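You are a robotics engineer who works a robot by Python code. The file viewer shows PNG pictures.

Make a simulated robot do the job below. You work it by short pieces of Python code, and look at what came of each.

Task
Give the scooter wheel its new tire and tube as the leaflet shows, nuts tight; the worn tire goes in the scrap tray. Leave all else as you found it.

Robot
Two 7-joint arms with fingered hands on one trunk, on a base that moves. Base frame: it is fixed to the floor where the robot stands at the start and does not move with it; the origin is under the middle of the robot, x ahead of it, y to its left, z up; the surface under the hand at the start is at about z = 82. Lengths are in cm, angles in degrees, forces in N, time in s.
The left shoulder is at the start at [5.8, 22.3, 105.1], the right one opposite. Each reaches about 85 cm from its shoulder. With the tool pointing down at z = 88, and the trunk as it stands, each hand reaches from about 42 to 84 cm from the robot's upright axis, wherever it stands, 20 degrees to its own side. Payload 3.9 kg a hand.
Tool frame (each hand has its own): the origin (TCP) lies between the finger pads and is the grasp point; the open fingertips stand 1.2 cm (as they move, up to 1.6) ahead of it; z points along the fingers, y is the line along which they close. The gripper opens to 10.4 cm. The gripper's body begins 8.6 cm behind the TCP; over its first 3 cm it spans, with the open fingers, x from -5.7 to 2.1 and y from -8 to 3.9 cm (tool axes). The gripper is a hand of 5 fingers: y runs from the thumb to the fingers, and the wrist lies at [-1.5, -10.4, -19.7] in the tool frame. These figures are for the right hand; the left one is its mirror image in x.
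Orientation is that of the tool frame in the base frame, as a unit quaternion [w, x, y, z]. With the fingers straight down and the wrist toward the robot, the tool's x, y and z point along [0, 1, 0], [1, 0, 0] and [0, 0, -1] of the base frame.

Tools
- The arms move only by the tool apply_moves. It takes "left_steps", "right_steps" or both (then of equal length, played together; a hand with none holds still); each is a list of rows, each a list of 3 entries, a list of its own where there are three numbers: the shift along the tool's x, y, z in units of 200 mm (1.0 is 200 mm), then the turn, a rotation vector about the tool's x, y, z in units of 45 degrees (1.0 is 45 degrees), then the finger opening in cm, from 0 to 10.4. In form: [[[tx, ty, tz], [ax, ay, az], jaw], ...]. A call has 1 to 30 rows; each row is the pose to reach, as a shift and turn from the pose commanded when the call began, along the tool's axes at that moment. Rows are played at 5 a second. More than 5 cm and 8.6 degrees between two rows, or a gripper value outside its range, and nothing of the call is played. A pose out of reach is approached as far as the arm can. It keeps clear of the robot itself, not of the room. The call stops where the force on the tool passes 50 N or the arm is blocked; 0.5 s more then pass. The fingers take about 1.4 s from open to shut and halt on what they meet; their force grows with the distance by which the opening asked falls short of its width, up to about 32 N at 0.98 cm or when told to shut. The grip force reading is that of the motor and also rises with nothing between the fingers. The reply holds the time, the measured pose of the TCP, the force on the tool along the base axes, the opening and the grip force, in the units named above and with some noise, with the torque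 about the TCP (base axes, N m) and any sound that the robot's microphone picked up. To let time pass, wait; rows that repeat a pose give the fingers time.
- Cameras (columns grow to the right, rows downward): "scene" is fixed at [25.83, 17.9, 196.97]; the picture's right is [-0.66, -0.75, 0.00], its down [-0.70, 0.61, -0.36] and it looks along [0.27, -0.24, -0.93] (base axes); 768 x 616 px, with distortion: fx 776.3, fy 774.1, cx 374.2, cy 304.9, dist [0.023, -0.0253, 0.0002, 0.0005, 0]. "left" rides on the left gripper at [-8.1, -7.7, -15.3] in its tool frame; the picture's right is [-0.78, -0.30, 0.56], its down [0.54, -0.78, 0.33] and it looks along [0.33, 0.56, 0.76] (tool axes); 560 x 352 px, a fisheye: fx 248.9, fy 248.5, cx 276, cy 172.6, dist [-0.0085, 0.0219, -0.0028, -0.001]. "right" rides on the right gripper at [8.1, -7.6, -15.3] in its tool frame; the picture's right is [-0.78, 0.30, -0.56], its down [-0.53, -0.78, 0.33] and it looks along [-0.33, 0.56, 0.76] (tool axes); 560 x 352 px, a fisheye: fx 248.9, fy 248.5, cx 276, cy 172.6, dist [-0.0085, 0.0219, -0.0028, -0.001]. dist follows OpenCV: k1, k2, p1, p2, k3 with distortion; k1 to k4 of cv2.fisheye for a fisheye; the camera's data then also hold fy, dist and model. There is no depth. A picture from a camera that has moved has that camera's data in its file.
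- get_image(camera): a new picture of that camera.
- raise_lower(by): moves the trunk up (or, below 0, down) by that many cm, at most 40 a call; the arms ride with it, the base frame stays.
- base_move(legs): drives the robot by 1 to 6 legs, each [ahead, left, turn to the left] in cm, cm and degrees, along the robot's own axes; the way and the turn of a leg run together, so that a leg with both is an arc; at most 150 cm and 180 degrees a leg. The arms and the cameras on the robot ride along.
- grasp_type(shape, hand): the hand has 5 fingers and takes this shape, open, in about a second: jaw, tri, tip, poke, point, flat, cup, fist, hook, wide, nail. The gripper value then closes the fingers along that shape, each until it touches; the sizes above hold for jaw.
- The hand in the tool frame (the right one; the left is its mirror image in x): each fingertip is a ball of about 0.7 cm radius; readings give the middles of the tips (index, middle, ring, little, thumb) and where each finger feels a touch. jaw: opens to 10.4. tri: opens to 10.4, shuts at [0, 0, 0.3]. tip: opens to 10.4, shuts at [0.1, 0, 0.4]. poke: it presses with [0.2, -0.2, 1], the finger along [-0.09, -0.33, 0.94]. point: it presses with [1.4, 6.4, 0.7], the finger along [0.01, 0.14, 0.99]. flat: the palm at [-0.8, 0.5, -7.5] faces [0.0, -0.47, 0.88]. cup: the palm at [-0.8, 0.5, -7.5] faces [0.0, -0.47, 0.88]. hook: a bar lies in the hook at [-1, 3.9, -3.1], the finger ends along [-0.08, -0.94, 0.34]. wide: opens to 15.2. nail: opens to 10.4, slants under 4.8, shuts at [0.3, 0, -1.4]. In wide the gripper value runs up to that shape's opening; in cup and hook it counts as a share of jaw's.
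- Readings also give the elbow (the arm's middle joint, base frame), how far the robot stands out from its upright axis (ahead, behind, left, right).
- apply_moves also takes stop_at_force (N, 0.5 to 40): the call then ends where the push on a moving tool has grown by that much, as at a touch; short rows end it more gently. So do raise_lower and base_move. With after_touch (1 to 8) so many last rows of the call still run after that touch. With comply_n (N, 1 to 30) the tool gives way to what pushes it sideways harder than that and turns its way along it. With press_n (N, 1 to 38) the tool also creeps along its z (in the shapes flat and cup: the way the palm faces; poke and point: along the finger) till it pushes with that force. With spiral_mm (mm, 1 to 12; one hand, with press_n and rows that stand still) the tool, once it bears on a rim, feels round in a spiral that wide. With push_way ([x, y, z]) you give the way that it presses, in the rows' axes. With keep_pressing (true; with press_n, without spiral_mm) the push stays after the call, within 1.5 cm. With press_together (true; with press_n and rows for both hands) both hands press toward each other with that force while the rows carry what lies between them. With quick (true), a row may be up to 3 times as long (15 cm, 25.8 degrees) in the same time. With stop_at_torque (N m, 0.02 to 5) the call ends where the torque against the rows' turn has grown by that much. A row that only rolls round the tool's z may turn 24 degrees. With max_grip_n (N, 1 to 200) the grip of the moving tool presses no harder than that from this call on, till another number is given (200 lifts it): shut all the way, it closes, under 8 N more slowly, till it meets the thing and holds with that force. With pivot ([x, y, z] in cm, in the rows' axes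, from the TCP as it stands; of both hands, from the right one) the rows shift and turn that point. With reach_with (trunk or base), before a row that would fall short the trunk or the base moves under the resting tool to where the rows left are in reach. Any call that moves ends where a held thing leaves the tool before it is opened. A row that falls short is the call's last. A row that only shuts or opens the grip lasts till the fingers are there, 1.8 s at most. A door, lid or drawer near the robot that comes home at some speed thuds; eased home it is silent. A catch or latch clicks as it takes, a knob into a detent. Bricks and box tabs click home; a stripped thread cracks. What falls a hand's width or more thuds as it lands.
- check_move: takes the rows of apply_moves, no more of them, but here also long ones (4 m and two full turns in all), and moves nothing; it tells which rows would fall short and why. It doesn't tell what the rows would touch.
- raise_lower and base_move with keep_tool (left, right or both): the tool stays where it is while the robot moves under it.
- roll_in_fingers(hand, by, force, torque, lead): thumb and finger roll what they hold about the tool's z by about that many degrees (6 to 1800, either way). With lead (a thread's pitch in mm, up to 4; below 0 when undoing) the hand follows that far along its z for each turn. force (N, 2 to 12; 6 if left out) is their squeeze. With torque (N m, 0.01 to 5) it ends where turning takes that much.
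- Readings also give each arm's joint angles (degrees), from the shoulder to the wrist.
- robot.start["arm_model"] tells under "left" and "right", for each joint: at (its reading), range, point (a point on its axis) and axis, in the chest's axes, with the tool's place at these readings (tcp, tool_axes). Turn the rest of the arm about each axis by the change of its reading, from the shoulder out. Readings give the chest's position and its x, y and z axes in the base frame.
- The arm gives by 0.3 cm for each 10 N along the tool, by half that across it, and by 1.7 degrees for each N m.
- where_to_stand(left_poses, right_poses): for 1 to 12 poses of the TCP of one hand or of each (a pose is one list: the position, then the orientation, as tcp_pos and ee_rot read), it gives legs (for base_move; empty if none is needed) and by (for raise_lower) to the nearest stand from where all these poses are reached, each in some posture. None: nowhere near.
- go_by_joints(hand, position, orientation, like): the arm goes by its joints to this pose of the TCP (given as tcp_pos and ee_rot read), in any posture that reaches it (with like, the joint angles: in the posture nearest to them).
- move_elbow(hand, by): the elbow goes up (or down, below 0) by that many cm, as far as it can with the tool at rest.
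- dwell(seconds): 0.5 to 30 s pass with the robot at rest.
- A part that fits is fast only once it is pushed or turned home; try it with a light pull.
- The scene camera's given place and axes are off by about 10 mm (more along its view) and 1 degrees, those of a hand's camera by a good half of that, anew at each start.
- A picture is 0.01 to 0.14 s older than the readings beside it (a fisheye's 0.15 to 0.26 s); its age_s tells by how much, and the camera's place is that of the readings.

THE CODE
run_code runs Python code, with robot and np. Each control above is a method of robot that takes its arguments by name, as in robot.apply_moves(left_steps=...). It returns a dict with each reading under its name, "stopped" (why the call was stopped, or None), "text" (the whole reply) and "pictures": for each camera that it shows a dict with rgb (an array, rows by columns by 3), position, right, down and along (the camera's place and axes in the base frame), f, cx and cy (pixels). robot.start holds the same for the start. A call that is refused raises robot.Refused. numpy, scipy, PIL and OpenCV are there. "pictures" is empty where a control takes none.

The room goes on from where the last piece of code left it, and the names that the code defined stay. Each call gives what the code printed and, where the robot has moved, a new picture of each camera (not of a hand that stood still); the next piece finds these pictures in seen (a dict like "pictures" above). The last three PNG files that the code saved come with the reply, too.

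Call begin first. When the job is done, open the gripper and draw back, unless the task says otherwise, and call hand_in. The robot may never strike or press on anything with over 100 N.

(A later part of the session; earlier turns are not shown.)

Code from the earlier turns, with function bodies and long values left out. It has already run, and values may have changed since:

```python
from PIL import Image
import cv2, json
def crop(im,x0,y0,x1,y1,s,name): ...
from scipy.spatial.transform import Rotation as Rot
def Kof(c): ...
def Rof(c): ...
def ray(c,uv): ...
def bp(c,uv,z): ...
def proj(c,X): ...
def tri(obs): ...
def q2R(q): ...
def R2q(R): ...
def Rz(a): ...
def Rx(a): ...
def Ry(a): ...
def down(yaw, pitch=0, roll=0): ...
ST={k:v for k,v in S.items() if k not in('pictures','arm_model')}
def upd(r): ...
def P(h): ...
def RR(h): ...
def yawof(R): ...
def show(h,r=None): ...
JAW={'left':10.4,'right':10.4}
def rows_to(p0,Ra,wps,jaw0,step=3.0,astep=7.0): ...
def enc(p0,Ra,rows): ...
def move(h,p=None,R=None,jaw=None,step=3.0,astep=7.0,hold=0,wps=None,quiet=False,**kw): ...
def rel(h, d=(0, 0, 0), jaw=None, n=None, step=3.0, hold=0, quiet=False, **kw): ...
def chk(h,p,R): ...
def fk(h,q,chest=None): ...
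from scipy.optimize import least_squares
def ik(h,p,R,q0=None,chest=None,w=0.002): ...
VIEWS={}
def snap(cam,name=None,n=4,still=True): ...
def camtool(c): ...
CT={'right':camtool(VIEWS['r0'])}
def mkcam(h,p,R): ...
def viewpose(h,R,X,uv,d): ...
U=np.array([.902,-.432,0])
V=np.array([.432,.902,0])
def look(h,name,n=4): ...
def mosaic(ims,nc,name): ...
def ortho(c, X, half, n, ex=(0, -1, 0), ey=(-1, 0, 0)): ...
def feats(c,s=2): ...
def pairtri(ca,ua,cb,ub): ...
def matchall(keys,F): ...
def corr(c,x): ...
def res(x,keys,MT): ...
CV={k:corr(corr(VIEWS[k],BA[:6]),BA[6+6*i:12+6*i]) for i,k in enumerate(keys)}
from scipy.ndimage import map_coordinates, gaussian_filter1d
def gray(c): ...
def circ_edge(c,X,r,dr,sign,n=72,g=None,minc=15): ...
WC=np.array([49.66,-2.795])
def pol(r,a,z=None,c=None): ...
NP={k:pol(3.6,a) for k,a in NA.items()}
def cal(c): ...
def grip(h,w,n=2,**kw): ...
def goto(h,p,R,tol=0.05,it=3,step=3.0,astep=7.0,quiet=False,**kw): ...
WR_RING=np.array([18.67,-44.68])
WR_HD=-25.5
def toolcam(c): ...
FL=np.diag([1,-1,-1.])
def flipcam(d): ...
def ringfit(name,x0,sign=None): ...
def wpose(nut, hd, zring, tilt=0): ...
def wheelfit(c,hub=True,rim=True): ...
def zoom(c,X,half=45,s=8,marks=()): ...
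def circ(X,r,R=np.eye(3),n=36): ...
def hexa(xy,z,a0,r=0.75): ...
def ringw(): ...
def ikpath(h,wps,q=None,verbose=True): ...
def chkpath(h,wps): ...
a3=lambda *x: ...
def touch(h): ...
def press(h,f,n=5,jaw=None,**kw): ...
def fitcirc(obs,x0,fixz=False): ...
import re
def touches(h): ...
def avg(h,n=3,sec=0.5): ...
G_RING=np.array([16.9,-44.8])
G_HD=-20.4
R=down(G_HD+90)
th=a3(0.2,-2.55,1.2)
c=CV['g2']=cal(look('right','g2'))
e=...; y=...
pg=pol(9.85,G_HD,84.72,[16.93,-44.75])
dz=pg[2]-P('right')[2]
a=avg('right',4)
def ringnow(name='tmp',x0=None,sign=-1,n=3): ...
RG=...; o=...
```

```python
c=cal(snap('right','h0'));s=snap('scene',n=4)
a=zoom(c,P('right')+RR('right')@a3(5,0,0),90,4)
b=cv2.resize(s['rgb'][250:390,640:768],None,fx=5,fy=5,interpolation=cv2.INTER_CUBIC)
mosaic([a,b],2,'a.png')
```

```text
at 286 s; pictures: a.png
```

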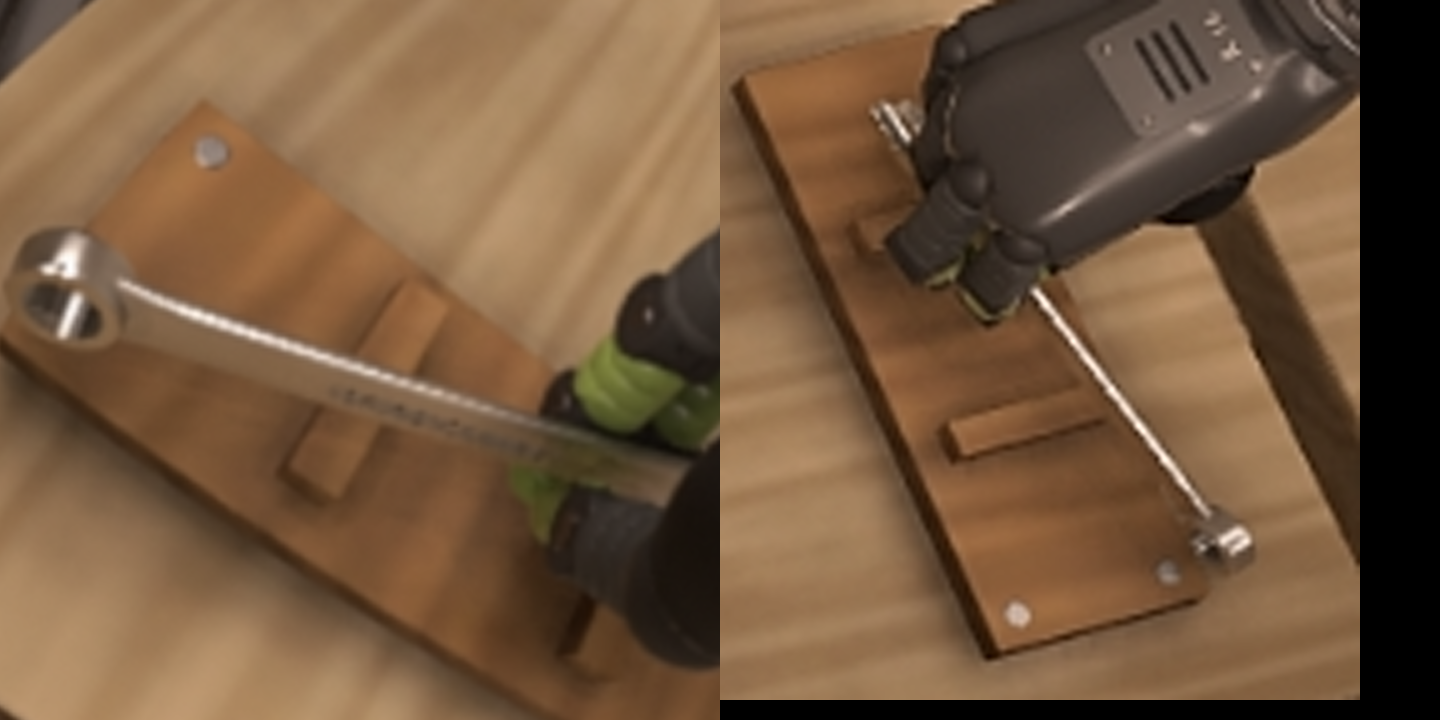

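```python
rel('right',[0,0,-1.05],step=.3,hold=2,stop_at_force=3)
grip('right',1.2,3);print(touch('right'))
grip('right',3.2,3);print(touch('right'));show('right')
c=cal(snap('right','h1'));s=snap('scene',n=2)
a=zoom(c,P('right')+RR('right')@a3(5,0,0),90,4)
b=cv2.resize(s['rgb'][250:390,640:768],None,fx=5,fy=5,interpolation=cv2.INTER_CUBIC)
mosaic([a,b],2,'a.png')
```

```text
right p [ 26.24 -48.19  84.55] yaw 70.0 z [-0. -0. -1.] F [ 0.4 -1.2 -0.9] T [-0.01 -0.01  0.01] w 0.02 gf 14.2 stop: None
no touch
no touch
right p [ 26.33 -48.29  84.55] yaw 70.0 z [-0. -0. -1.] F [ 0.1 -0.2  0.6] T [0. 0. 0.] w 2.89 gf 0.2 stop: None
at 291 s; pictures: scene, right, a.png
```

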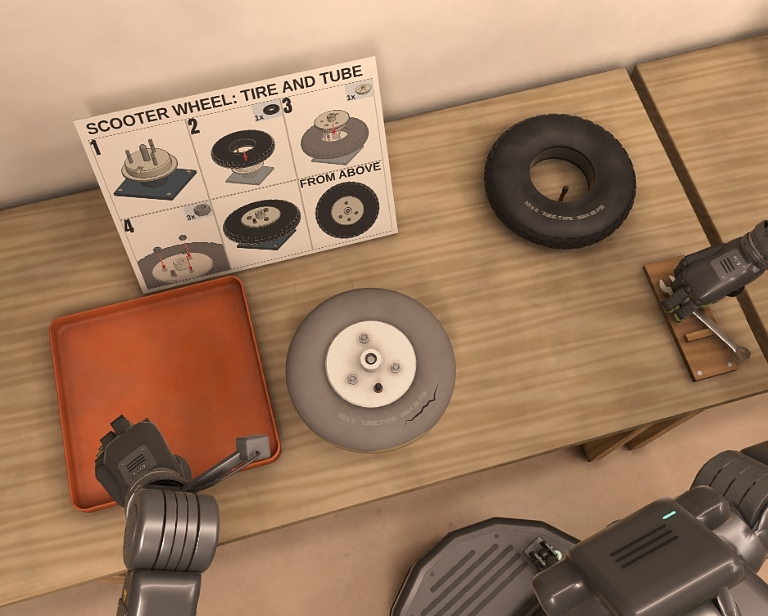

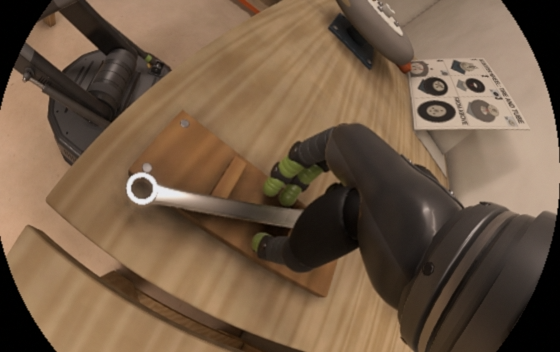

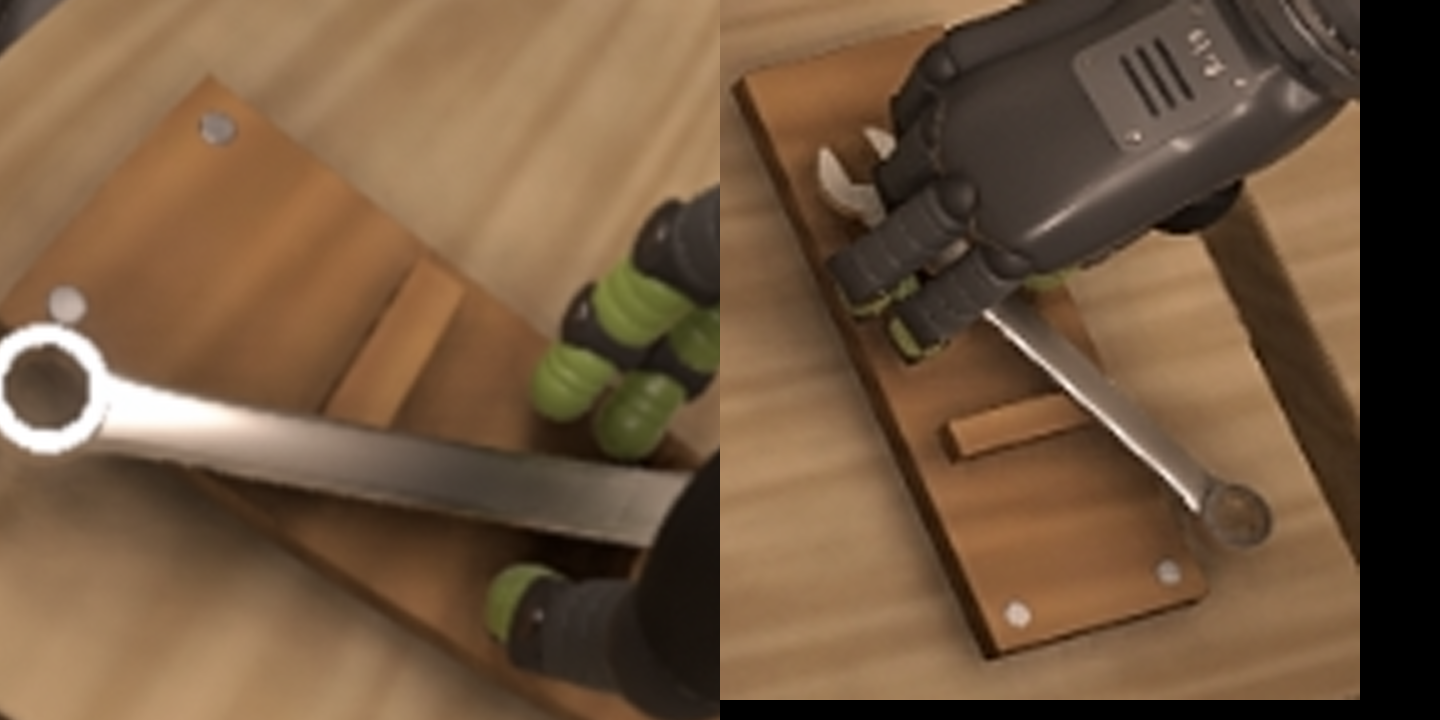

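```python
rel('right',[0,0,4],step=1,hold=1)
move('right',a3(26.5,-50.5,90),down(75));c=CV['g3']=cal(look('right','g3'))
Image.fromarray(ortho(c,pol(6,WR_HD,84.8,WR_RING),10,1000,ex=U,ey=-V)[300:800]).save('a.png')
```

```text
right p [ 26.29 -48.29  88.45] yaw 69.9 z [ 0.   -0.01 -1.  ] F [ 0.1  0.4 -0.3] T [0.   0.03 0.02] w 2.89 gf 0.1 stop: None
right p [ 26.61 -50.32  90.02] yaw 75.1 z [-0.  0. -1.] F [ 0.  -0.4 -0.4] T [ 0.04 -0.02  0.01] w 2.89 gf 0.1 stop: None
at 293 s; pictures: scene, right, a.png
```

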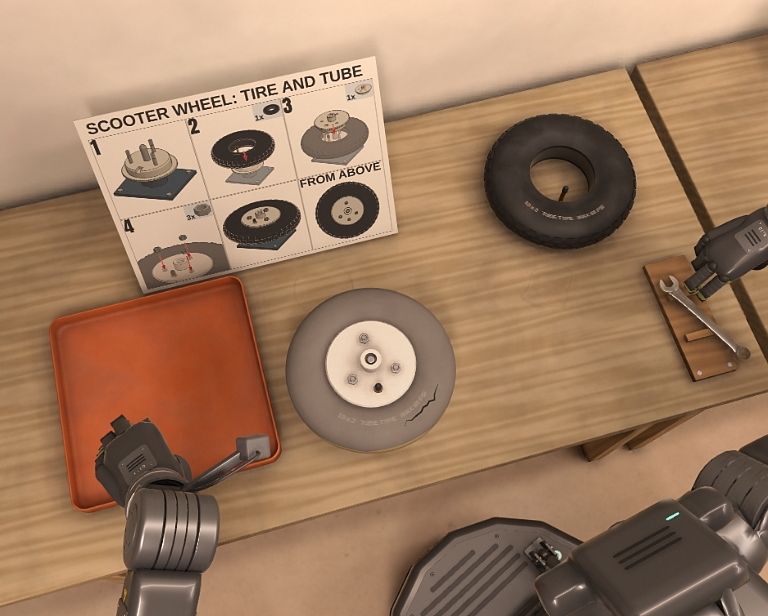

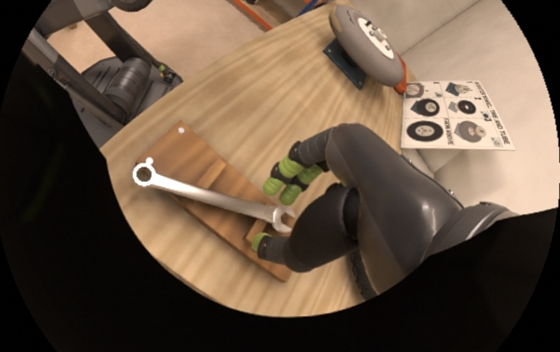

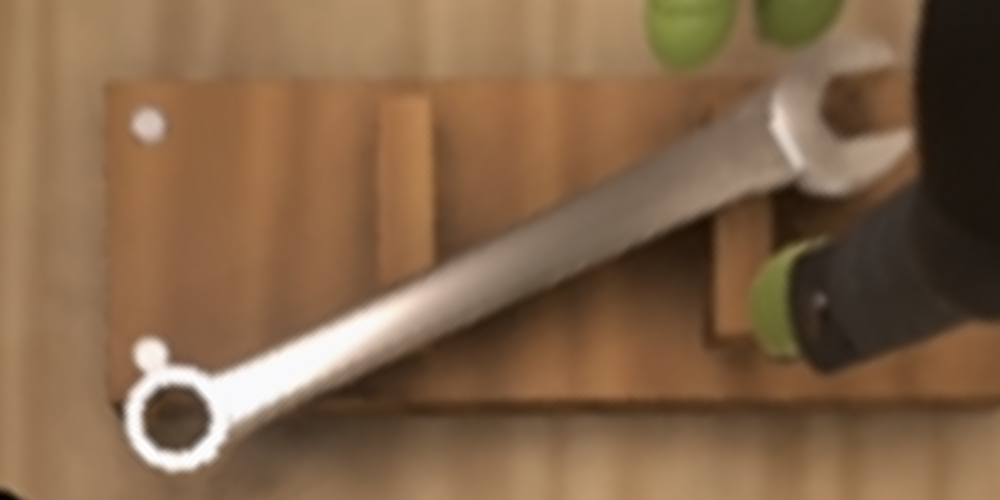

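```python
rel('right',[2,2,2])
print(ST['right_elbow'],ST['right_joint angles'])
for i in range(2):
    r=upd(robot.move_elbow(hand='right',by=12));print(ST['right_elbow'],ST['right_joint angles'],r['stopped'])
G_RING=np.array([16.36,-48.4]);G_HD=-1.4;R=down(G_HD+90)
pg=pol(9.2,G_HD,84.85,G_RING);print(ik('right',pg,R))
goto('right',pg+[0,0,2.5],R,tol=.15);print(ST['right_joint angles'])
c=CV['g4']=cal(look('right','g4'));y=np.r_[G_RING,84.85,1.03]
for dr in(.5,.25): y,e=fitcirc([(c,circ_edge(c,y[:3],y[3],dr,-1))],y,True)
print(y,e)
d=np.r_[pol(1,G_HD,c=[0,0]),0];n=np.r_[pol(1,G_HD+90,c=[0,0]),0]
im=ortho(c,pol(6,G_HD,84.7,G_RING),8,960,ex=d,ey=-n)[300:660].copy();im[180,:]=255
Image.fromarray(im).save('a.png')
```

```text
right p [ 28.37 -48.32  92.01] yaw 75.1 z [-0.01  0.   -1.  ] F [ 0.6  0.1 -0.5] T [-0.01  0.03 -0.01] w 2.89 gf 0.0 stop: None
[0.37, -53.86, 98.23] [-32.4, 71.4, 68.5, 101.9, 118.8, -106.3, -66.3]
[-1.62, -54.21, 103.36] [-62.2, 73.4, 88.0, 101.8, 124.8, -97.5, -72.0] None
[-1.68, -54.41, 103.64] [-62.8, 73.4, 87.5, 101.8, 124.7, -96.8, -72.5] None
(array([-65.  ,  71.32,  76.36, 102.01, 122.38, -95.13, -92.1 ]), 0.0003296610907472988)
right p [ 25.65 -48.45  87.38] yaw 88.4 z [-0.  0. -1.] F [-0.7  0.2 -0.1] T [-0.02 -0.01  0.01] w 2.89 gf 0.2 stop: None
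[-50.7, 70.1, 73.0, 103.1, 121.1, -103.5, -85.3]
[ 16.38 -48.59  84.85   1.01] 0.011880581403309998
at 301 s; pictures: scene, right, a.png
```

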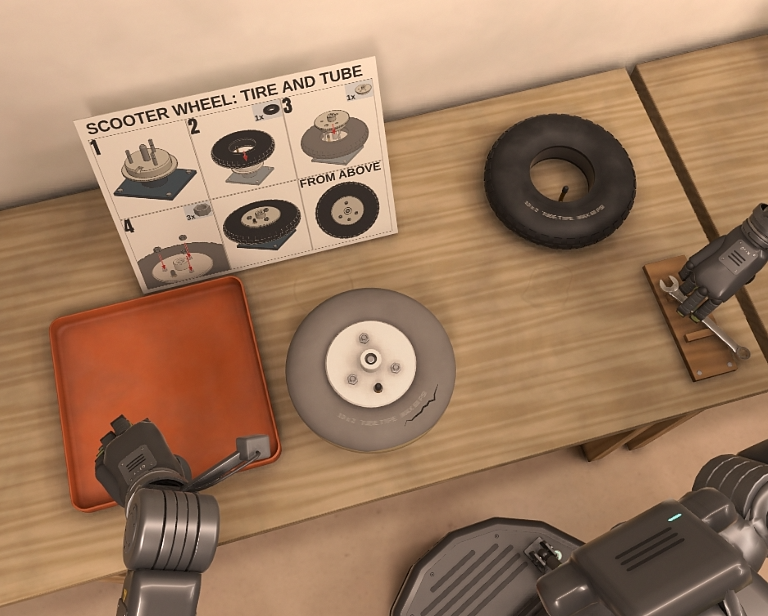

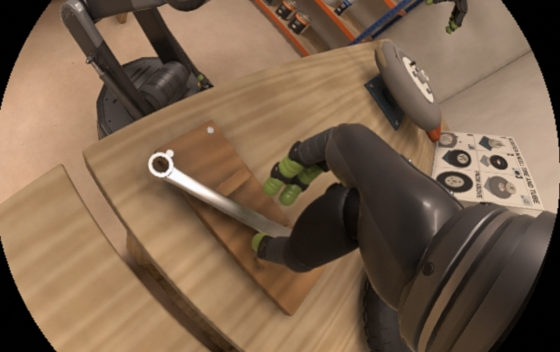

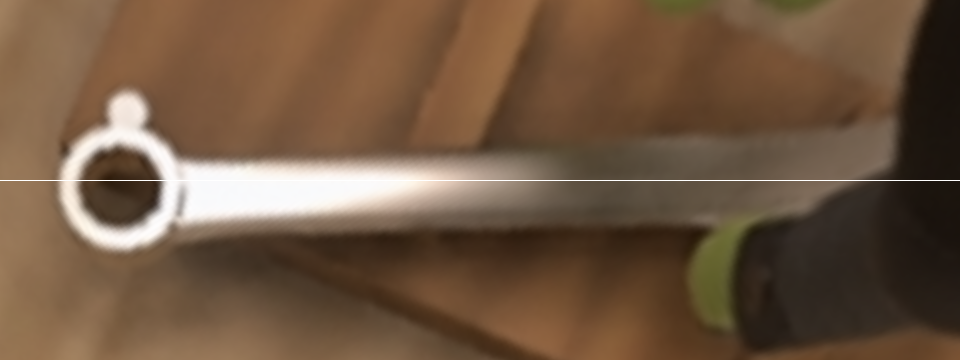

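```python
pg=pol(9.2,G_HD+0.8,84.83,[16.38,-48.55]);R=down(G_HD+90.8)
move('right',pg,R,step=0.4,hold=2,stop_at_force=4)
d=pg-P('right')
if np.linalg.norm(d)>0.1: rel('right',d*.6,hold=3)
grip('right',0,6,max_grip_n=4);a=avg('right',6);show('right');print(a)
c=cal(snap('right','h2'))
Image.fromarray(zoom(c,P('right')+RR('right')@a3(5,0,0),90,4)).save('a.png')
```

```text
right p [ 25.7  -48.61  84.8 ] yaw 89.4 z [-0.   -0.01 -1.  ] F [ 0.3 -0.2  0.4] T [0.05 0.02 0.  ] w 2.89 gf 0.1 stop: None
right p [ 25.5  -48.68  84.84] yaw 89.4 z [-0.   -0.01 -1.  ] F [0.1 0.3 0.3] T [ 0.   -0.02  0.01] w 2.89 gf 0.1 stop: None
right p [ 25.51 -48.68  84.83] yaw 89.4 z [-0.   -0.01 -1.  ] F [-0.6 -0.2 -0.1] T [-0.01 -0.01 -0.02] w 0.85 gf 4.0 stop: None
{'F': array([ 0.05, -0.01, -0.07]), 'T': array([ 0.01,  0.01, -0.01]), 'touch': [array([0.89, 0.69, 0.4 ]), array([-0.91,  0.81,  0.38]), None, None, array([ 0.01, -0.6 ,  0.31])], 'tips': array([[ 0.9 ,  1.13,  0.57],
       [-0.94,  1.41,  0.36],
       [-2.53, -0.67, -6.21],
       [-3.55, -0.69, -6.83],
       [-0.05, -1.25,  0.37]])}
at 309 s; pictures: scene, right, a.png
```

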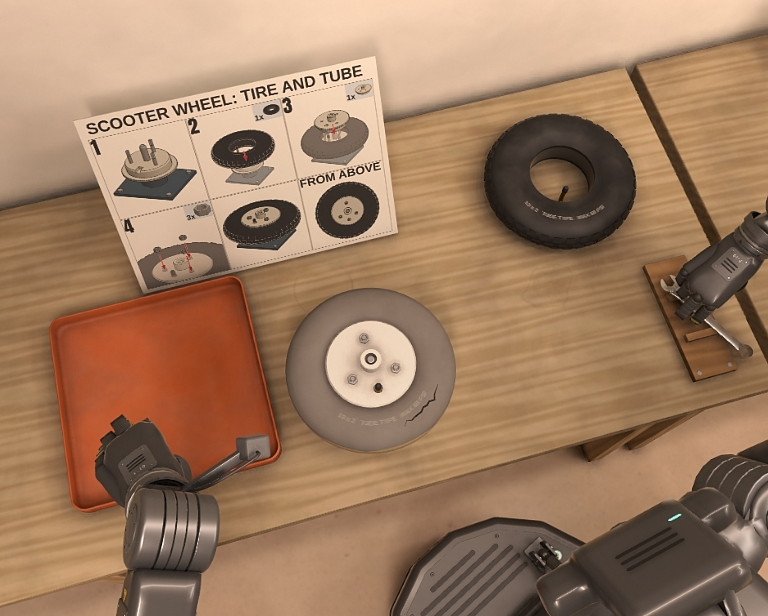

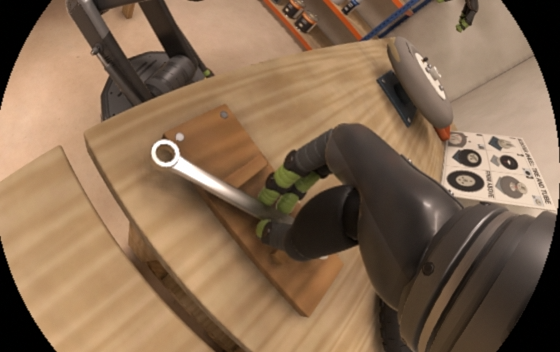

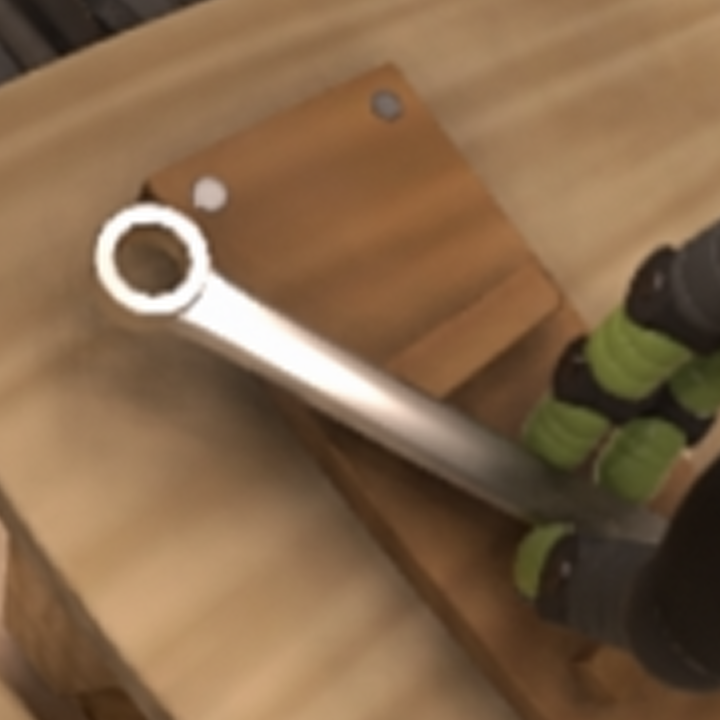

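```python
def ringnow(name='tmp',x0=None,sign=-1,n=3,zfix=None):
    snap('right',name,n);x0=np.array(RG if x0 is None else x0,float)
    return ringfit(name,x0,sign)[0]
def ringfit(name,x0,sign=None,drs=(0.45,0.25,0.15)):
    c=flipcam(toolcam(VIEWS[name]));x=np.r_[FL@np.array(x0),1.0];out=[]
    for sg in((1,-1) if sign is None else (sign,)):
        y=x.copy()
        for dr in drs:
            e=circ_edge(c,y[:3],1.0 if dr==drs[0] else y[3],dr,sg,72,minc=8);y,er=fitcirc([(c,e)],y,True)
        out.append((FL@y[:3],round(float(y[3]),3),round(float(er),3),len(e)))
    return out
tc=flipcam(toolcam(VIEWS['h2']));RG=FL@bp(tc,(165.5,153),0.12);print(RG)
o=ringnow();print(o);RG=o[0]
grip('right',0,2,max_grip_n=6)
o=ringnow();print(o);RG=o[0]
rel('right',[0,0,0.8],step=.3,hold=2)
for i in range(6):
    upd(robot.dwell(seconds=3));o=ringnow();RG=o[0];print(ST['time'],o,ST['right_gripper_width'],ST['right_gripper_force'],touch('right'))
print(avg('right',4))
```

```text
[ 9.34 -0.51 -0.12]
(array([ 9.39, -0.48, -0.12]), 1.013, 0.011, 72)
(array([ 9.4 , -0.48, -0.12]), 1.015, 0.012, 72)
right p [ 25.68 -48.83  85.51] yaw 89.4 z [-0.   -0.01 -1.  ] F [ 0.6  0.3 -0.7] T [ 0.01 -0.03  0.01] w 0.81 gf 5.6 stop: None
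314.1 (array([ 9.4 , -0.53, -0.12]), 0.991, 0.011, 72) 0.81 5.5 right_touch: [[0.88, 0.73, 0.35], [-0.94, 0.77, 0.39], -, -, [0.07, -0.59, 0.28]]
317.1 (array([ 9.37, -0.62, -0.12]), 0.981, 0.009, 71) 0.88 6.1 right_touch: [[0.81, 0.73, 0.39], [-0.87, 0.78, 0.22], -, -, [0.03, -0.67, 0.32]]
320.1 (array([ 9.37, -0.62, -0.12]), 0.981, 0.009, 71) 0.88 5.9 right_touch: [[0.86, 0.71, 0.42], [-0.92, 0.86, 0.37], -, -, [-0.04, -0.69, 0.32]]
323.1 (array([ 9.37, -0.62, -0.12]), 0.982, 0.009, 71) 0.88 5.4 right_touch: [[0.88, 0.66, 0.34], [-0.87, 0.76, 0.4], -, -, [-0.02, -0.66, 0.26]]
326.1 (array([ 9.37, -0.62, -0.12]), 0.981, 0.009, 71) 0.88 6.2 right_touch: [[0.98, 0.8, 0.46], [-0.91, 0.8, 0.34], -, -, [0.07, -0.73, 0.28]]
329.1 (array([ 9.37, -0.67, -0.12]), 0.973, 0.014, 72) 0.76 6.0 right_touch: [[0.9, 0.54, 0.36], [-0.94, 0.77, 0.31], -, -, [-0.05, -0.75, 0.42]]
{'F': array([ 0.19,  0.02, -0.79]), 'T': array([ 0.  ,  0.01, -0.01]), 'touch': [array([0.91, 0.59, 0.44]), array([-0.95,  0.81,  0.37]), None, None, array([ 0.01, -0.7 ,  0.4 ])], 'tips': array([[ 0.91,  1.1 ,  0.42],
       [-0.86,  1.27,  0.48],
       [-2.52, -0.47, -6.49],
       [-3.71, -0.6 , -7.14],
       [-0.05, -1.31,  0.42]])}
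at 331 s; pictures: scene, right
```

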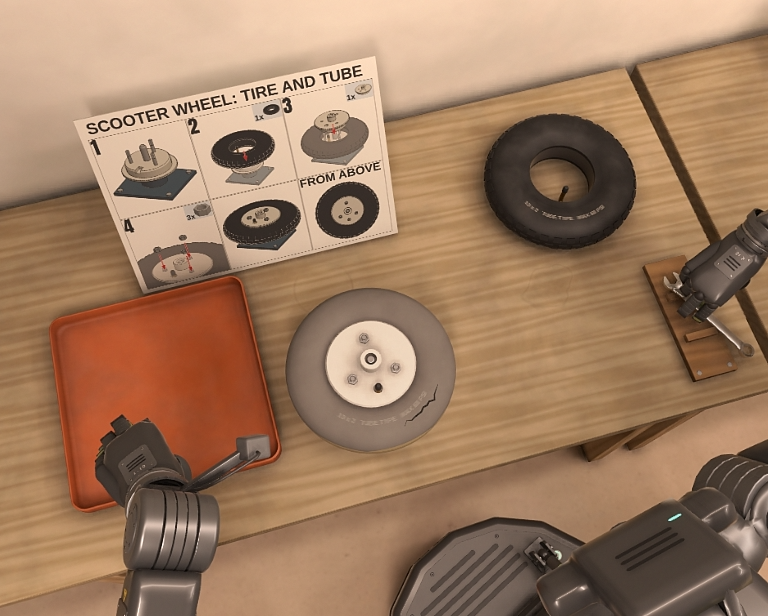

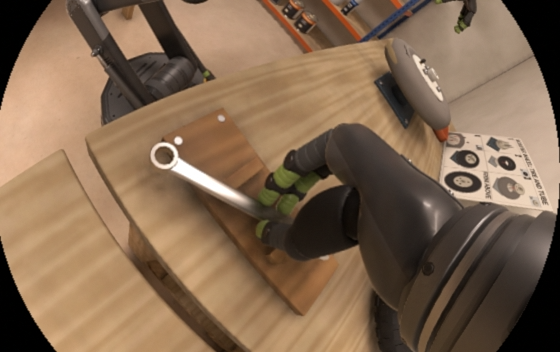

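```python
wps=[(a3(26.5,-48,87.5),down(85)),(a3(32,-40,87.5),down(65)),(a3(40,-28,88),down(45))]
print(chkpath('right',wps+[(a3(45,-26,96),down(40)),(a3(58,-12,97),down(35))]))
r=move('right',wps=wps,step=1.6,astep=4,hold=1);o=ringnow();print(o,touch('right'),ST['right_joint angles'],ST['right_elbow'])
```

```text
(10, 'every row is in reach\nright fingertips at the last pose, as now bent (base frame): [[58.4, -10.4, 96.8], [59.5, -11.8, 96.8], [59.0, -14.2, 103.7], [59.6, -15.2, 104.3], [56.9, -12.6, 96.8]]')
right p [ 39.99 -27.9   88.24] yaw 45.3 z [ 0.    0.01 -1.  ] F [0.6 0.3 0. ] T [ 0.   -0.02  0.01] w 0.71 gf 6.1 stop: None
(array([ 9.31, -0.74, -0.12]), 0.944, 0.015, 69) right_touch: [[0.83, 0.71, 0.44], [-0.84, 0.77, 0.44], -, -, [-0.08, -0.73, 0.35]] [-44.4, 94.3, 56.5, 127.6, 97.0, -53.4, -5.1] [9.51, -54.72, 107.17]
at 336 s; pictures: scene, right
```

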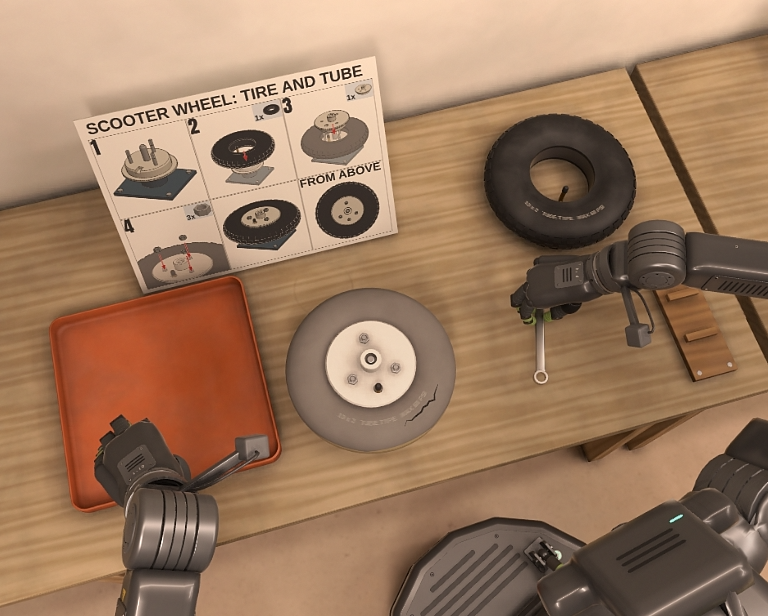

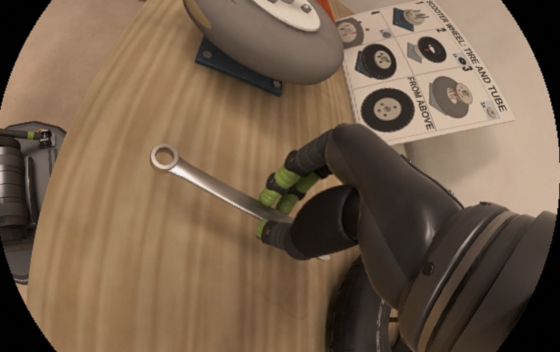

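```python
HB=np.array([[0.6,5.9,.3],[-4.3,5.7,-1.9],[-2.8,6,0],[0,-6,.2],[0,7,-4],[-4.5,6,-5],[2,4,-9],[-5.7,4,-9],[2,-8,-9],[-5.7,-8,-11],[8.1,-7.6,-15.3],[-1.5,-10.4,-19.7]])
HBL=HB*[-1,1,1]
def clear(pts):
    r=np.linalg.norm(pts[:,:2]-WC,axis=1)
    dw=np.hypot(np.maximum(r-12.7,0),np.maximum(pts[:,2]-93.5,0))
    dl=(69.3+0.58*(pts[:,2]-82)-pts@U)*0.86
    return min(dw.min(),(pts[:,2]-85).min(),dl.min())
def leftview(X,az,el,dist,avoid,n=3000,seed=0,top=3):
    rng=np.random.default_rng(seed);cp=np.array(X)+dist*a3(np.cos(np.radians(el))*np.cos(np.radians(az)),np.cos(np.radians(el))*np.sin(np.radians(az)),np.sin(np.radians(el)))
    C=[]
    for i in range(n):
        e=(rng.uniform(-100,30),rng.uniform(-10,50),rng.uniform(-50,50));R=down(*e);p=cp-R@CT['left'][0]
        uv=proj(mkcam('left',p,R),X)
        if not(350<uv[0]<490 and 70<uv[1]<280): continue
        pts=p+HBL@R.T;cl=clear(pts);da=np.linalg.norm(pts[:,None]-avoid[None],axis=2).min()
        if cl<4 or da<9: continue
        C.append((min(cl,6)+0.3*min(da,14)-0.02*np.abs(np.array(e)-[-30,15,0]).sum(),p,R,e,uv,cl,da))
    C.sort(key=lambda x:-x[0]);out=[]
    for s_,p,R,e,uv,cl,da in C[:15]:
        q,er=ik('left',p,R)
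        if er<0.05 and abs(q[5])<110:
            out.append((p,R));print(p,np.round(e),uv.round(),round(cl,1),round(da,1),q.round())
        if len(out)>=top: break
    return out
av=np.concatenate([np.r_[pol(9.4,hd,93,NP['A'])]+HB@down(hd+90).T for hd in(-55,-25,5)])
LV=leftview(np.r_[NP['A'],93.5],95,35,21,av)
LV2=leftview(np.r_[NP['A'],93.5],115,35,22,av)
```

```text
[ 58.22  30.48 105.36] [ 6. 29. 48.] [444.  81.] 12.4 15.6 [ 138.   34. -127.  109.   42.  -98.   71.]
[ 57.71  30.66 105.07] [ 8. 28. 47.] [437.  91.] 12.4 15.5 [ 138.   33. -127.  109.   44. -100.   72.]
[ 55.67  31.13 103.33] [18. 27. 41.] [454. 120.] 12.4 15.5 [ 138.   34. -126.  110.   50. -104.   79.]
[57.33 14.39 91.71] [-13.  13. -11.] [482.  89.] 5.2 9.8 [ 115.   52. -107.  111.   60.  -43.   65.]
at 336 s; pictures: none, as the robot has not moved
```

```python
def resample(rows,n):
    idx=np.linspace(0,len(rows)-1,n);out=[]
    for t in idx[1:]:
        i=min(int(t),len(rows)-2);f=t-i;a,b=rows[i],rows[i+1]
        out.append((a[0]+(b[0]-a[0])*f,a[1]@Rot.from_rotvec(Rot.from_matrix(a[1].T@b[1]).as_rotvec()*f).as_matrix(),b[2]))
    return out
def move2(wl,wr,step=3.,astep=7.,hold=0,quiet=False,**kw):
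    H=('left','right');RW={}
    for h,w in zip(H,(wl,wr)):
        RW[h]=[(P(h),RR(h),JAW[h])]+rows_to(P(h),RR(h),[(x[0],x[1],JAW[h]) for x in w],JAW[h],step,astep)
    n=max(len(RW[h]) for h in H);cur={h:(P(h),RR(h)) for h in H}
    for h in H: RW[h]=resample(RW[h],n);RW[h]+=[RW[h][-1]]*hold
    for i in range(0,len(RW['left']),30):
        r=upd(robot.apply_moves(**{h+'_steps':enc(*cur[h],RW[h][i:i+30]) for h in H},**kw))
        if r['stopped']: break
        cur={h:RW[h][i:i+30][-1][:2] for h in H}
    if not quiet: show('left');show('right')
    return r
RG=a3(9.35,-0.55,0.3)
p,R=wpose(NP['A'],-55,96);print(p,yawof(R))
r=move2([LV[0]],[(a3(45,-26,96),down(40)),(p+[0,0,1.5],R),(p,R)],step=1.8,astep=6,hold=2)
print(touch('right'),ST['right_joint angles'],ST['right_elbow'])
cr=CV['a1']=cal(snap('right','a1'));cl=CV['a1l']=cal(snap('left','a1l'))
print(wheelfit(cr),wheelfit(cl))
mk=[(hexa(NP['A'],92.93,-25),(255,0,0)),(circ(ringw(),1.0,RR('right')),(0,255,0))]
mosaic([zoom(cr,np.r_[NP['A'],94.5],45,7,mk),zoom(cl,np.r_[NP['A'],94.5],45,7,mk)],2,'a.png')
```

```text
[ 58.22 -12.03  96.3 ] 31.02326902492243
left p [ 58.1   30.44 105.27] yaw 6.5 z [ 0.24  0.77 -0.59] F [-0.1 -0.3 -0.3] T [0.02 0.01 0.  ] w 10.4 gf 0.1 stop: None
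right p [ 58.48 -12.07  96.29] yaw 30.8 z [-0. -0. -1.] F [ 0.2  0.6 -1.2] T [-0.01  0.01  0.04] w 0.84 gf 6.0 stop: None
right_touch: [[0.85, 0.7, 0.36], [-0.9, 0.79, 0.4], -, -, [0.01, -0.66, 0.29]] [-49.6, 143.3, 63.4, 94.3, 98.8, -48.0, 25.9] [29.25, -40.5, 119.42]
{'hub': (array([ 0.16, -0.02]), np.float64(0.834), np.float64(0.004)), 'rim': (array([ 0.13, -0.04]), np.float64(6.41), np.float64(0.01))} {'hub': (array([-58.83,  12.08]), np.float64(56.913), np.float64(0.0)), 'rim': (array([-32.71,  47.49]), np.float64(48.145), np.float64(0.294))}
at 340 s; pictures: scene, right, left, a.png
```

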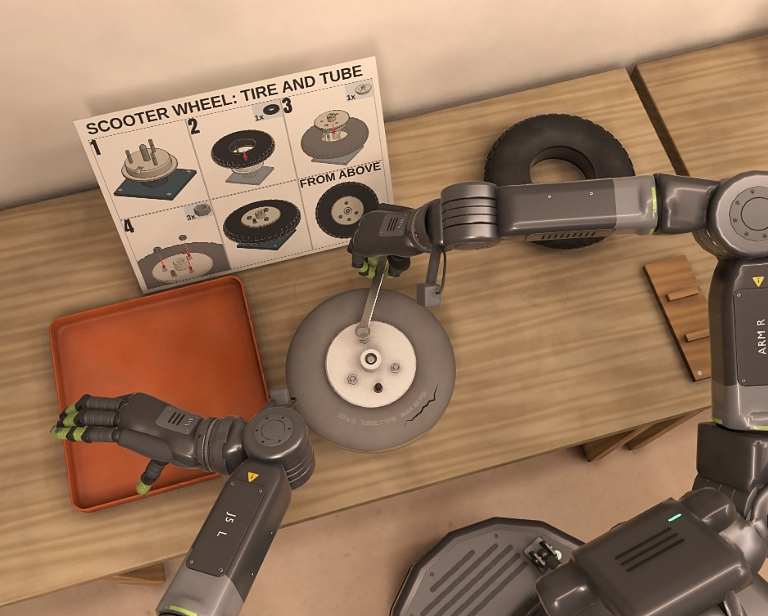

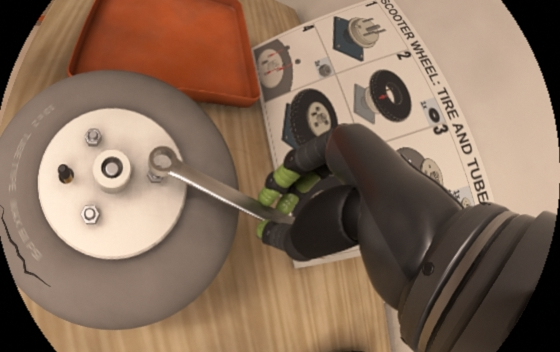

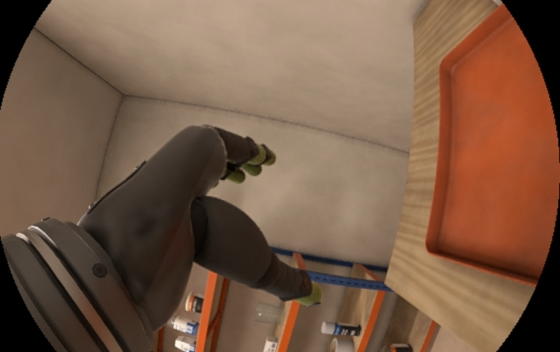

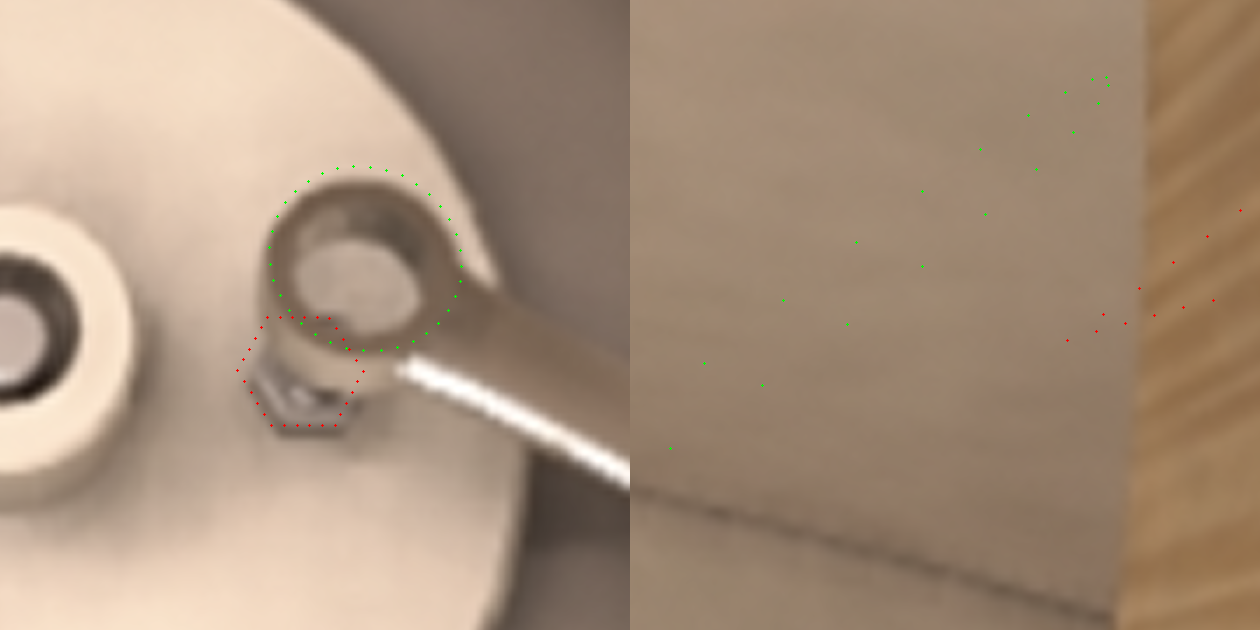

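```python
def leftview(X,az,el,dist,avoid,n=4000,seed=0,top=3,minda=8):
    rng=np.random.default_rng(seed);cp=np.array(X)+dist*a3(np.cos(np.radians(el))*np.cos(np.radians(az)),np.cos(np.radians(el))*np.sin(np.radians(az)),np.sin(np.radians(el)))
    C=[];dv=(np.array(X)-cp)/dist
    for i in range(n):
        e=(rng.uniform(-110,30),rng.uniform(-20,50),rng.uniform(-50,50));R=down(*e);p=cp-R@CT['left'][0]
        if dv@(R@CT['left'][1][:,2])<0.55: continue
        uv=proj(mkcam('left',p,R),X)
        if not(340<uv[0]<490 and 60<uv[1]<290): continue
        pts=p+HBL@R.T;cl=clear(pts);da=np.linalg.norm(pts[:,None]-avoid[None],axis=2).min()
        if cl<4 or da<minda: continue
        C.append((min(cl,6)+0.3*min(da,14)-0.02*np.abs(np.array(e)-[-30,15,0]).sum(),p,R,e,uv,cl,da))
    C.sort(key=lambda x:-x[0]);out=[]
    for s_,p,R,e,uv,cl,da in C[:15]:
        q,er=ik('left',p,R)
        if er<0.05 and abs(q[5])<110:
            out.append((p,R));print(p,np.round(e),uv.round(),round(cl,1),round(da,1),q.round())
        if len(out)>=top: break
    return out
for az,el,d in((95,35,22),(115,35,22),(115,42,22)):
    print(az,el);o=leftview(np.r_[NP['A'],93.5],az,el,d,av,top=2)
    if (az,el)==(115,35): LV=o
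print(ST['left_joint angles'])
```

```text
95 35
[61.33 14.28 90.07] [-27.   4. -11.] [489.  64.] 4.5 8.9 [106.  44. -96.  89.  91. -47.  22.]
115 35
[60.62 14.29 95.24] [-29.  21.   5.] [482.  66.] 7.9 8.3 [ 126.   47. -118.  108.   55.  -34.   56.]
[59.55 14.1  93.85] [-21.  20.  -4.] [487.  89.] 6.6 8.7 [ 123.   49. -116.  110.   54.  -35.   66.]
115 42
[57.14 15.8  93.87] [-16.   6.   0.] [484.  60.] 7.6 10.5 [ 124.   46. -110.  107.   71.  -53.   54.]
[58.07 14.53 94.21] [-22.   8.   1.] [469.  65.] 7.1 8.7 [ 123.   46. -109.  105.   73.  -49.   48.]
[138.2, 34.1, -126.5, 110.3, 42.2, -99.4, 71.7]
at 340 s; pictures: none, as the robot has not moved
```

```python
move('left',wps=[(a3(58,20,100),down(-10,15,15)),(a3(58,14.8,94.4),down(-23,8,1))],step=4,astep=8,hold=2)
def both(X,name='t',mk=(),half=45,s=7,n=3):
    cr=CV[name]=cal(snap('right',name,n));cl=CV[name+'l']=cal(snap('left',name+'l',n))
    mosaic([zoom(cr,X,half,s,mk),zoom(cl,X,half,s,mk)],2,'a.png');return cr,cl
mk=[(hexa(NP['A'],92.93,-25),(255,0,0)),(circ(ringw(),1.0,RR('right')),(0,255,0))]
cr,cl=both(np.r_[NP['A'],94.5],'a2',mk);print(wheelfit(cr),wheelfit(cl),touch('right'))
```

```text
left p [58.22 14.93 94.42] yaw -22.9 z [ 0.13 -0.04 -0.99] F [-0.2  0.9 -0.5] T [ 0.02 -0.01 -0.02] w 10.4 gf 0.0 stop: None
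{'hub': (array([ 0.17, -0.01]), np.float64(0.832), np.float64(0.004)), 'rim': (array([ 0.14, -0.02]), np.float64(6.4), np.float64(0.012))} {'hub': (array([ 0.22, -0.4 ]), np.float64(0.846), np.float64(0.005)), 'rim': (array([ 0.17, -0.41]), np.float64(6.465), np.float64(0.024))} right_touch: [[0.82, 0.77, 0.28], [-0.93, 0.81, 0.48], -, -, [0.06, -0.64, 0.25]]
at 344 s; pictures: scene, left, a.png
```

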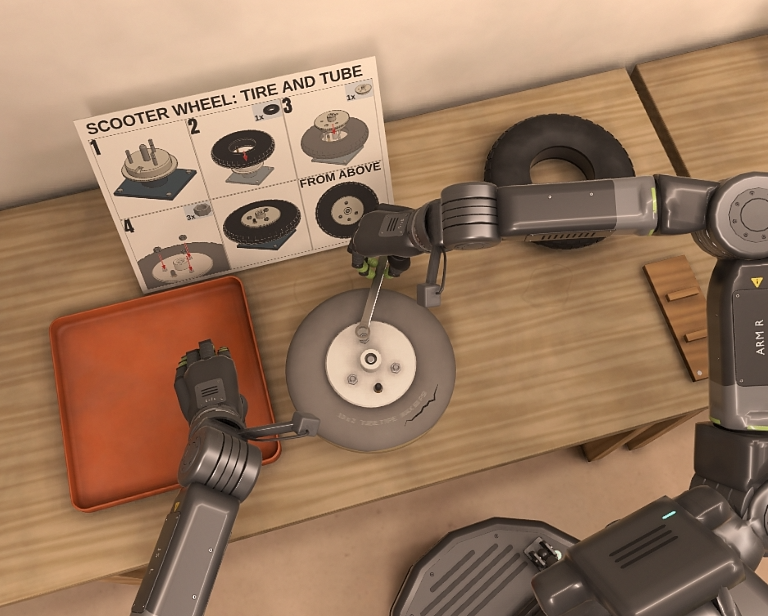

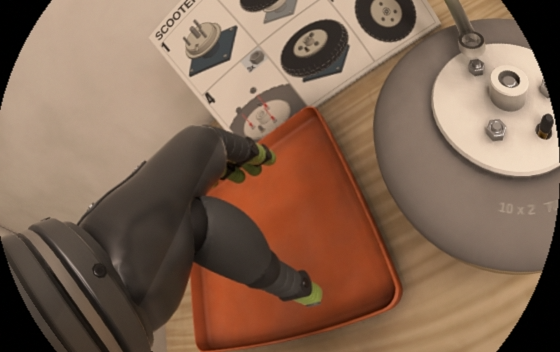

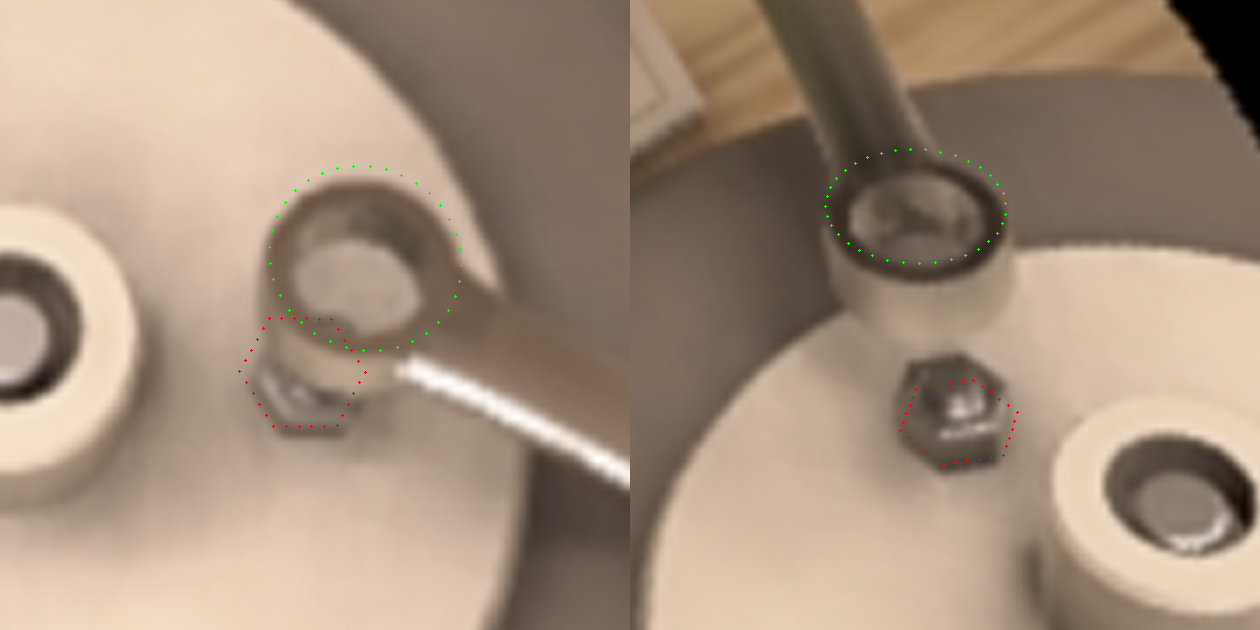

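```python
def reg(c,verbose=True):
    c=dict(c);tot=np.zeros(3);g=gray(c)
    for drh,drr in((.5,.7),(.25,.3)):
        eh=circ_edge(c,np.r_[WC,94.08],.82,drh,1,36,g);er=circ_edge(c,np.r_[WC,92.15],6.36,drr,-1,72,g)
        er=er[(np.hypot(er[:,0]-276,er[:,1]-172)<272)&(er[:,1]>3)&(er[:,1]<348)&(er[:,0]>3)&(er[:,0]<556)]
        def f(t):
            d=dict(c);d['position']=c['position']+t
            return np.r_[np.linalg.norm(bp(d,eh,94.08)[:,:2]-WC,axis=1)-.82,np.linalg.norm(bp(d,er,92.15)[:,:2]-WC,axis=1)-6.36,0.03*(t+tot)]
        s=least_squares(f,np.zeros(3),loss='cauchy',f_scale=.03);c['position']=c['position']+s.x;tot+=s.x
    c['shift']=tot
    if verbose: print('reg',c['cam'],tot,'res %.3f'%np.median(np.abs(s.fun)))
    return c
def unz(c,X,px,half=45,s=7):
    u=proj(c,X);return np.array([int(u[0])-half+px[0]/s,int(u[1])-half+px[1]/s])
def Rtilt(a,b): return Rot.from_rotvec([a,b,0],degrees=True).as_matrix()
def fit3(cams,x0,r=1.0,drs=(.2,.12,.1),skip=None,prior=0.002):
    x=np.array(x0,float)
    for dr in drs:
        E=[]
        for c in cams:
            R=Rtilt(*x[3:5]);pts=[];rr=np.linspace(r-dr,r+dr,21);G=c['rgbf'].mean(2)
            for t in np.arange(48)*np.pi/24:
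                if skip is not None and np.cos(t-np.radians(skip))>0.75: continue
                e=R@a3(np.cos(t),np.sin(t),0);uv=proj(c,x[:3]+rr[:,None]*e)
                v=map_coordinates(G,[uv[:,1],uv[:,0]],order=3,mode='nearest',prefilter=False);d=np.abs(np.gradient(v));k=np.argmax(d)
                if 0<k<20 and np.ptp(v)>6:
                    o=0.5*(d[k-1]-d[k+1])/(d[k-1]-2*d[k]+d[k+1]);pts.append(proj(c,x[:3]+(rr[k]+o*(rr[1]-rr[0]))*e))
            E.append(ray(c,np.array(pts)))
        def f(y):
            n=Rtilt(*y[3:5])[:,2];o=[]
            for c,d in zip(cams,E):
                X=c['position']+d*(((y[:3]-c['position'])@n)/(d@n))[:,None];o.append(np.linalg.norm(X-y[:3],axis=1)-r)
            return np.r_[np.concatenate(o),prior*(y[3:5]-np.array(x0)[3:5])]
        s=least_squares(f,x,loss='cauchy',f_scale=.02);x=s.x
    return x,np.median(np.abs(s.fun))
X=np.r_[NP['A'],94.5];ur=unz(cr,X,(362,267));ul=unz(cl,X,(288,219))
rr_,rl_=reg(cr),reg(cl);X0,e=tri([(rr_,ur),(rl_,ul)]);print(X0,e)
x,e=fit3([rr_,rl_],np.r_[X0,0,0],skip=-55);print(x,e)
Rt=RR('right');print('tool',Rt.T@(x[:3]-rr_['shift']-P('right')),'normal in tool',Rt.T@Rtilt(*x[3:5])[:,2])
mk=[(hexa(NP['A'],92.93,-25),(255,0,0)),(circ(x[:3],1.0,Rtilt(*x[3:5])),(0,255,0)),(circ(x[:3]-.9*Rtilt(*x[3:5])[:,2],1.0,Rtilt(*x[3:5])),(0,0,255)),(hexa(NP['A'],92.28,-25),(255,255,0))]
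mosaic([zoom(rr_,X,35,9,mk),zoom(rl_,X,35,9,mk)],2,'a.png')
```

```text
reg right [-0.14  0.06 -0.09] res 0.013
reg left [-0.15  0.17 -0.22] res 0.016
[53.09 -4.21 95.51] [0.02, 0.02]
[53.1  -4.2  95.51 -3.77 -2.45] 0.008079004251305588
tool [ 9.37 -0.49  0.68] normal in tool [ 0.08 -0.01 -1.  ]
at 344 s; pictures: a.png
```

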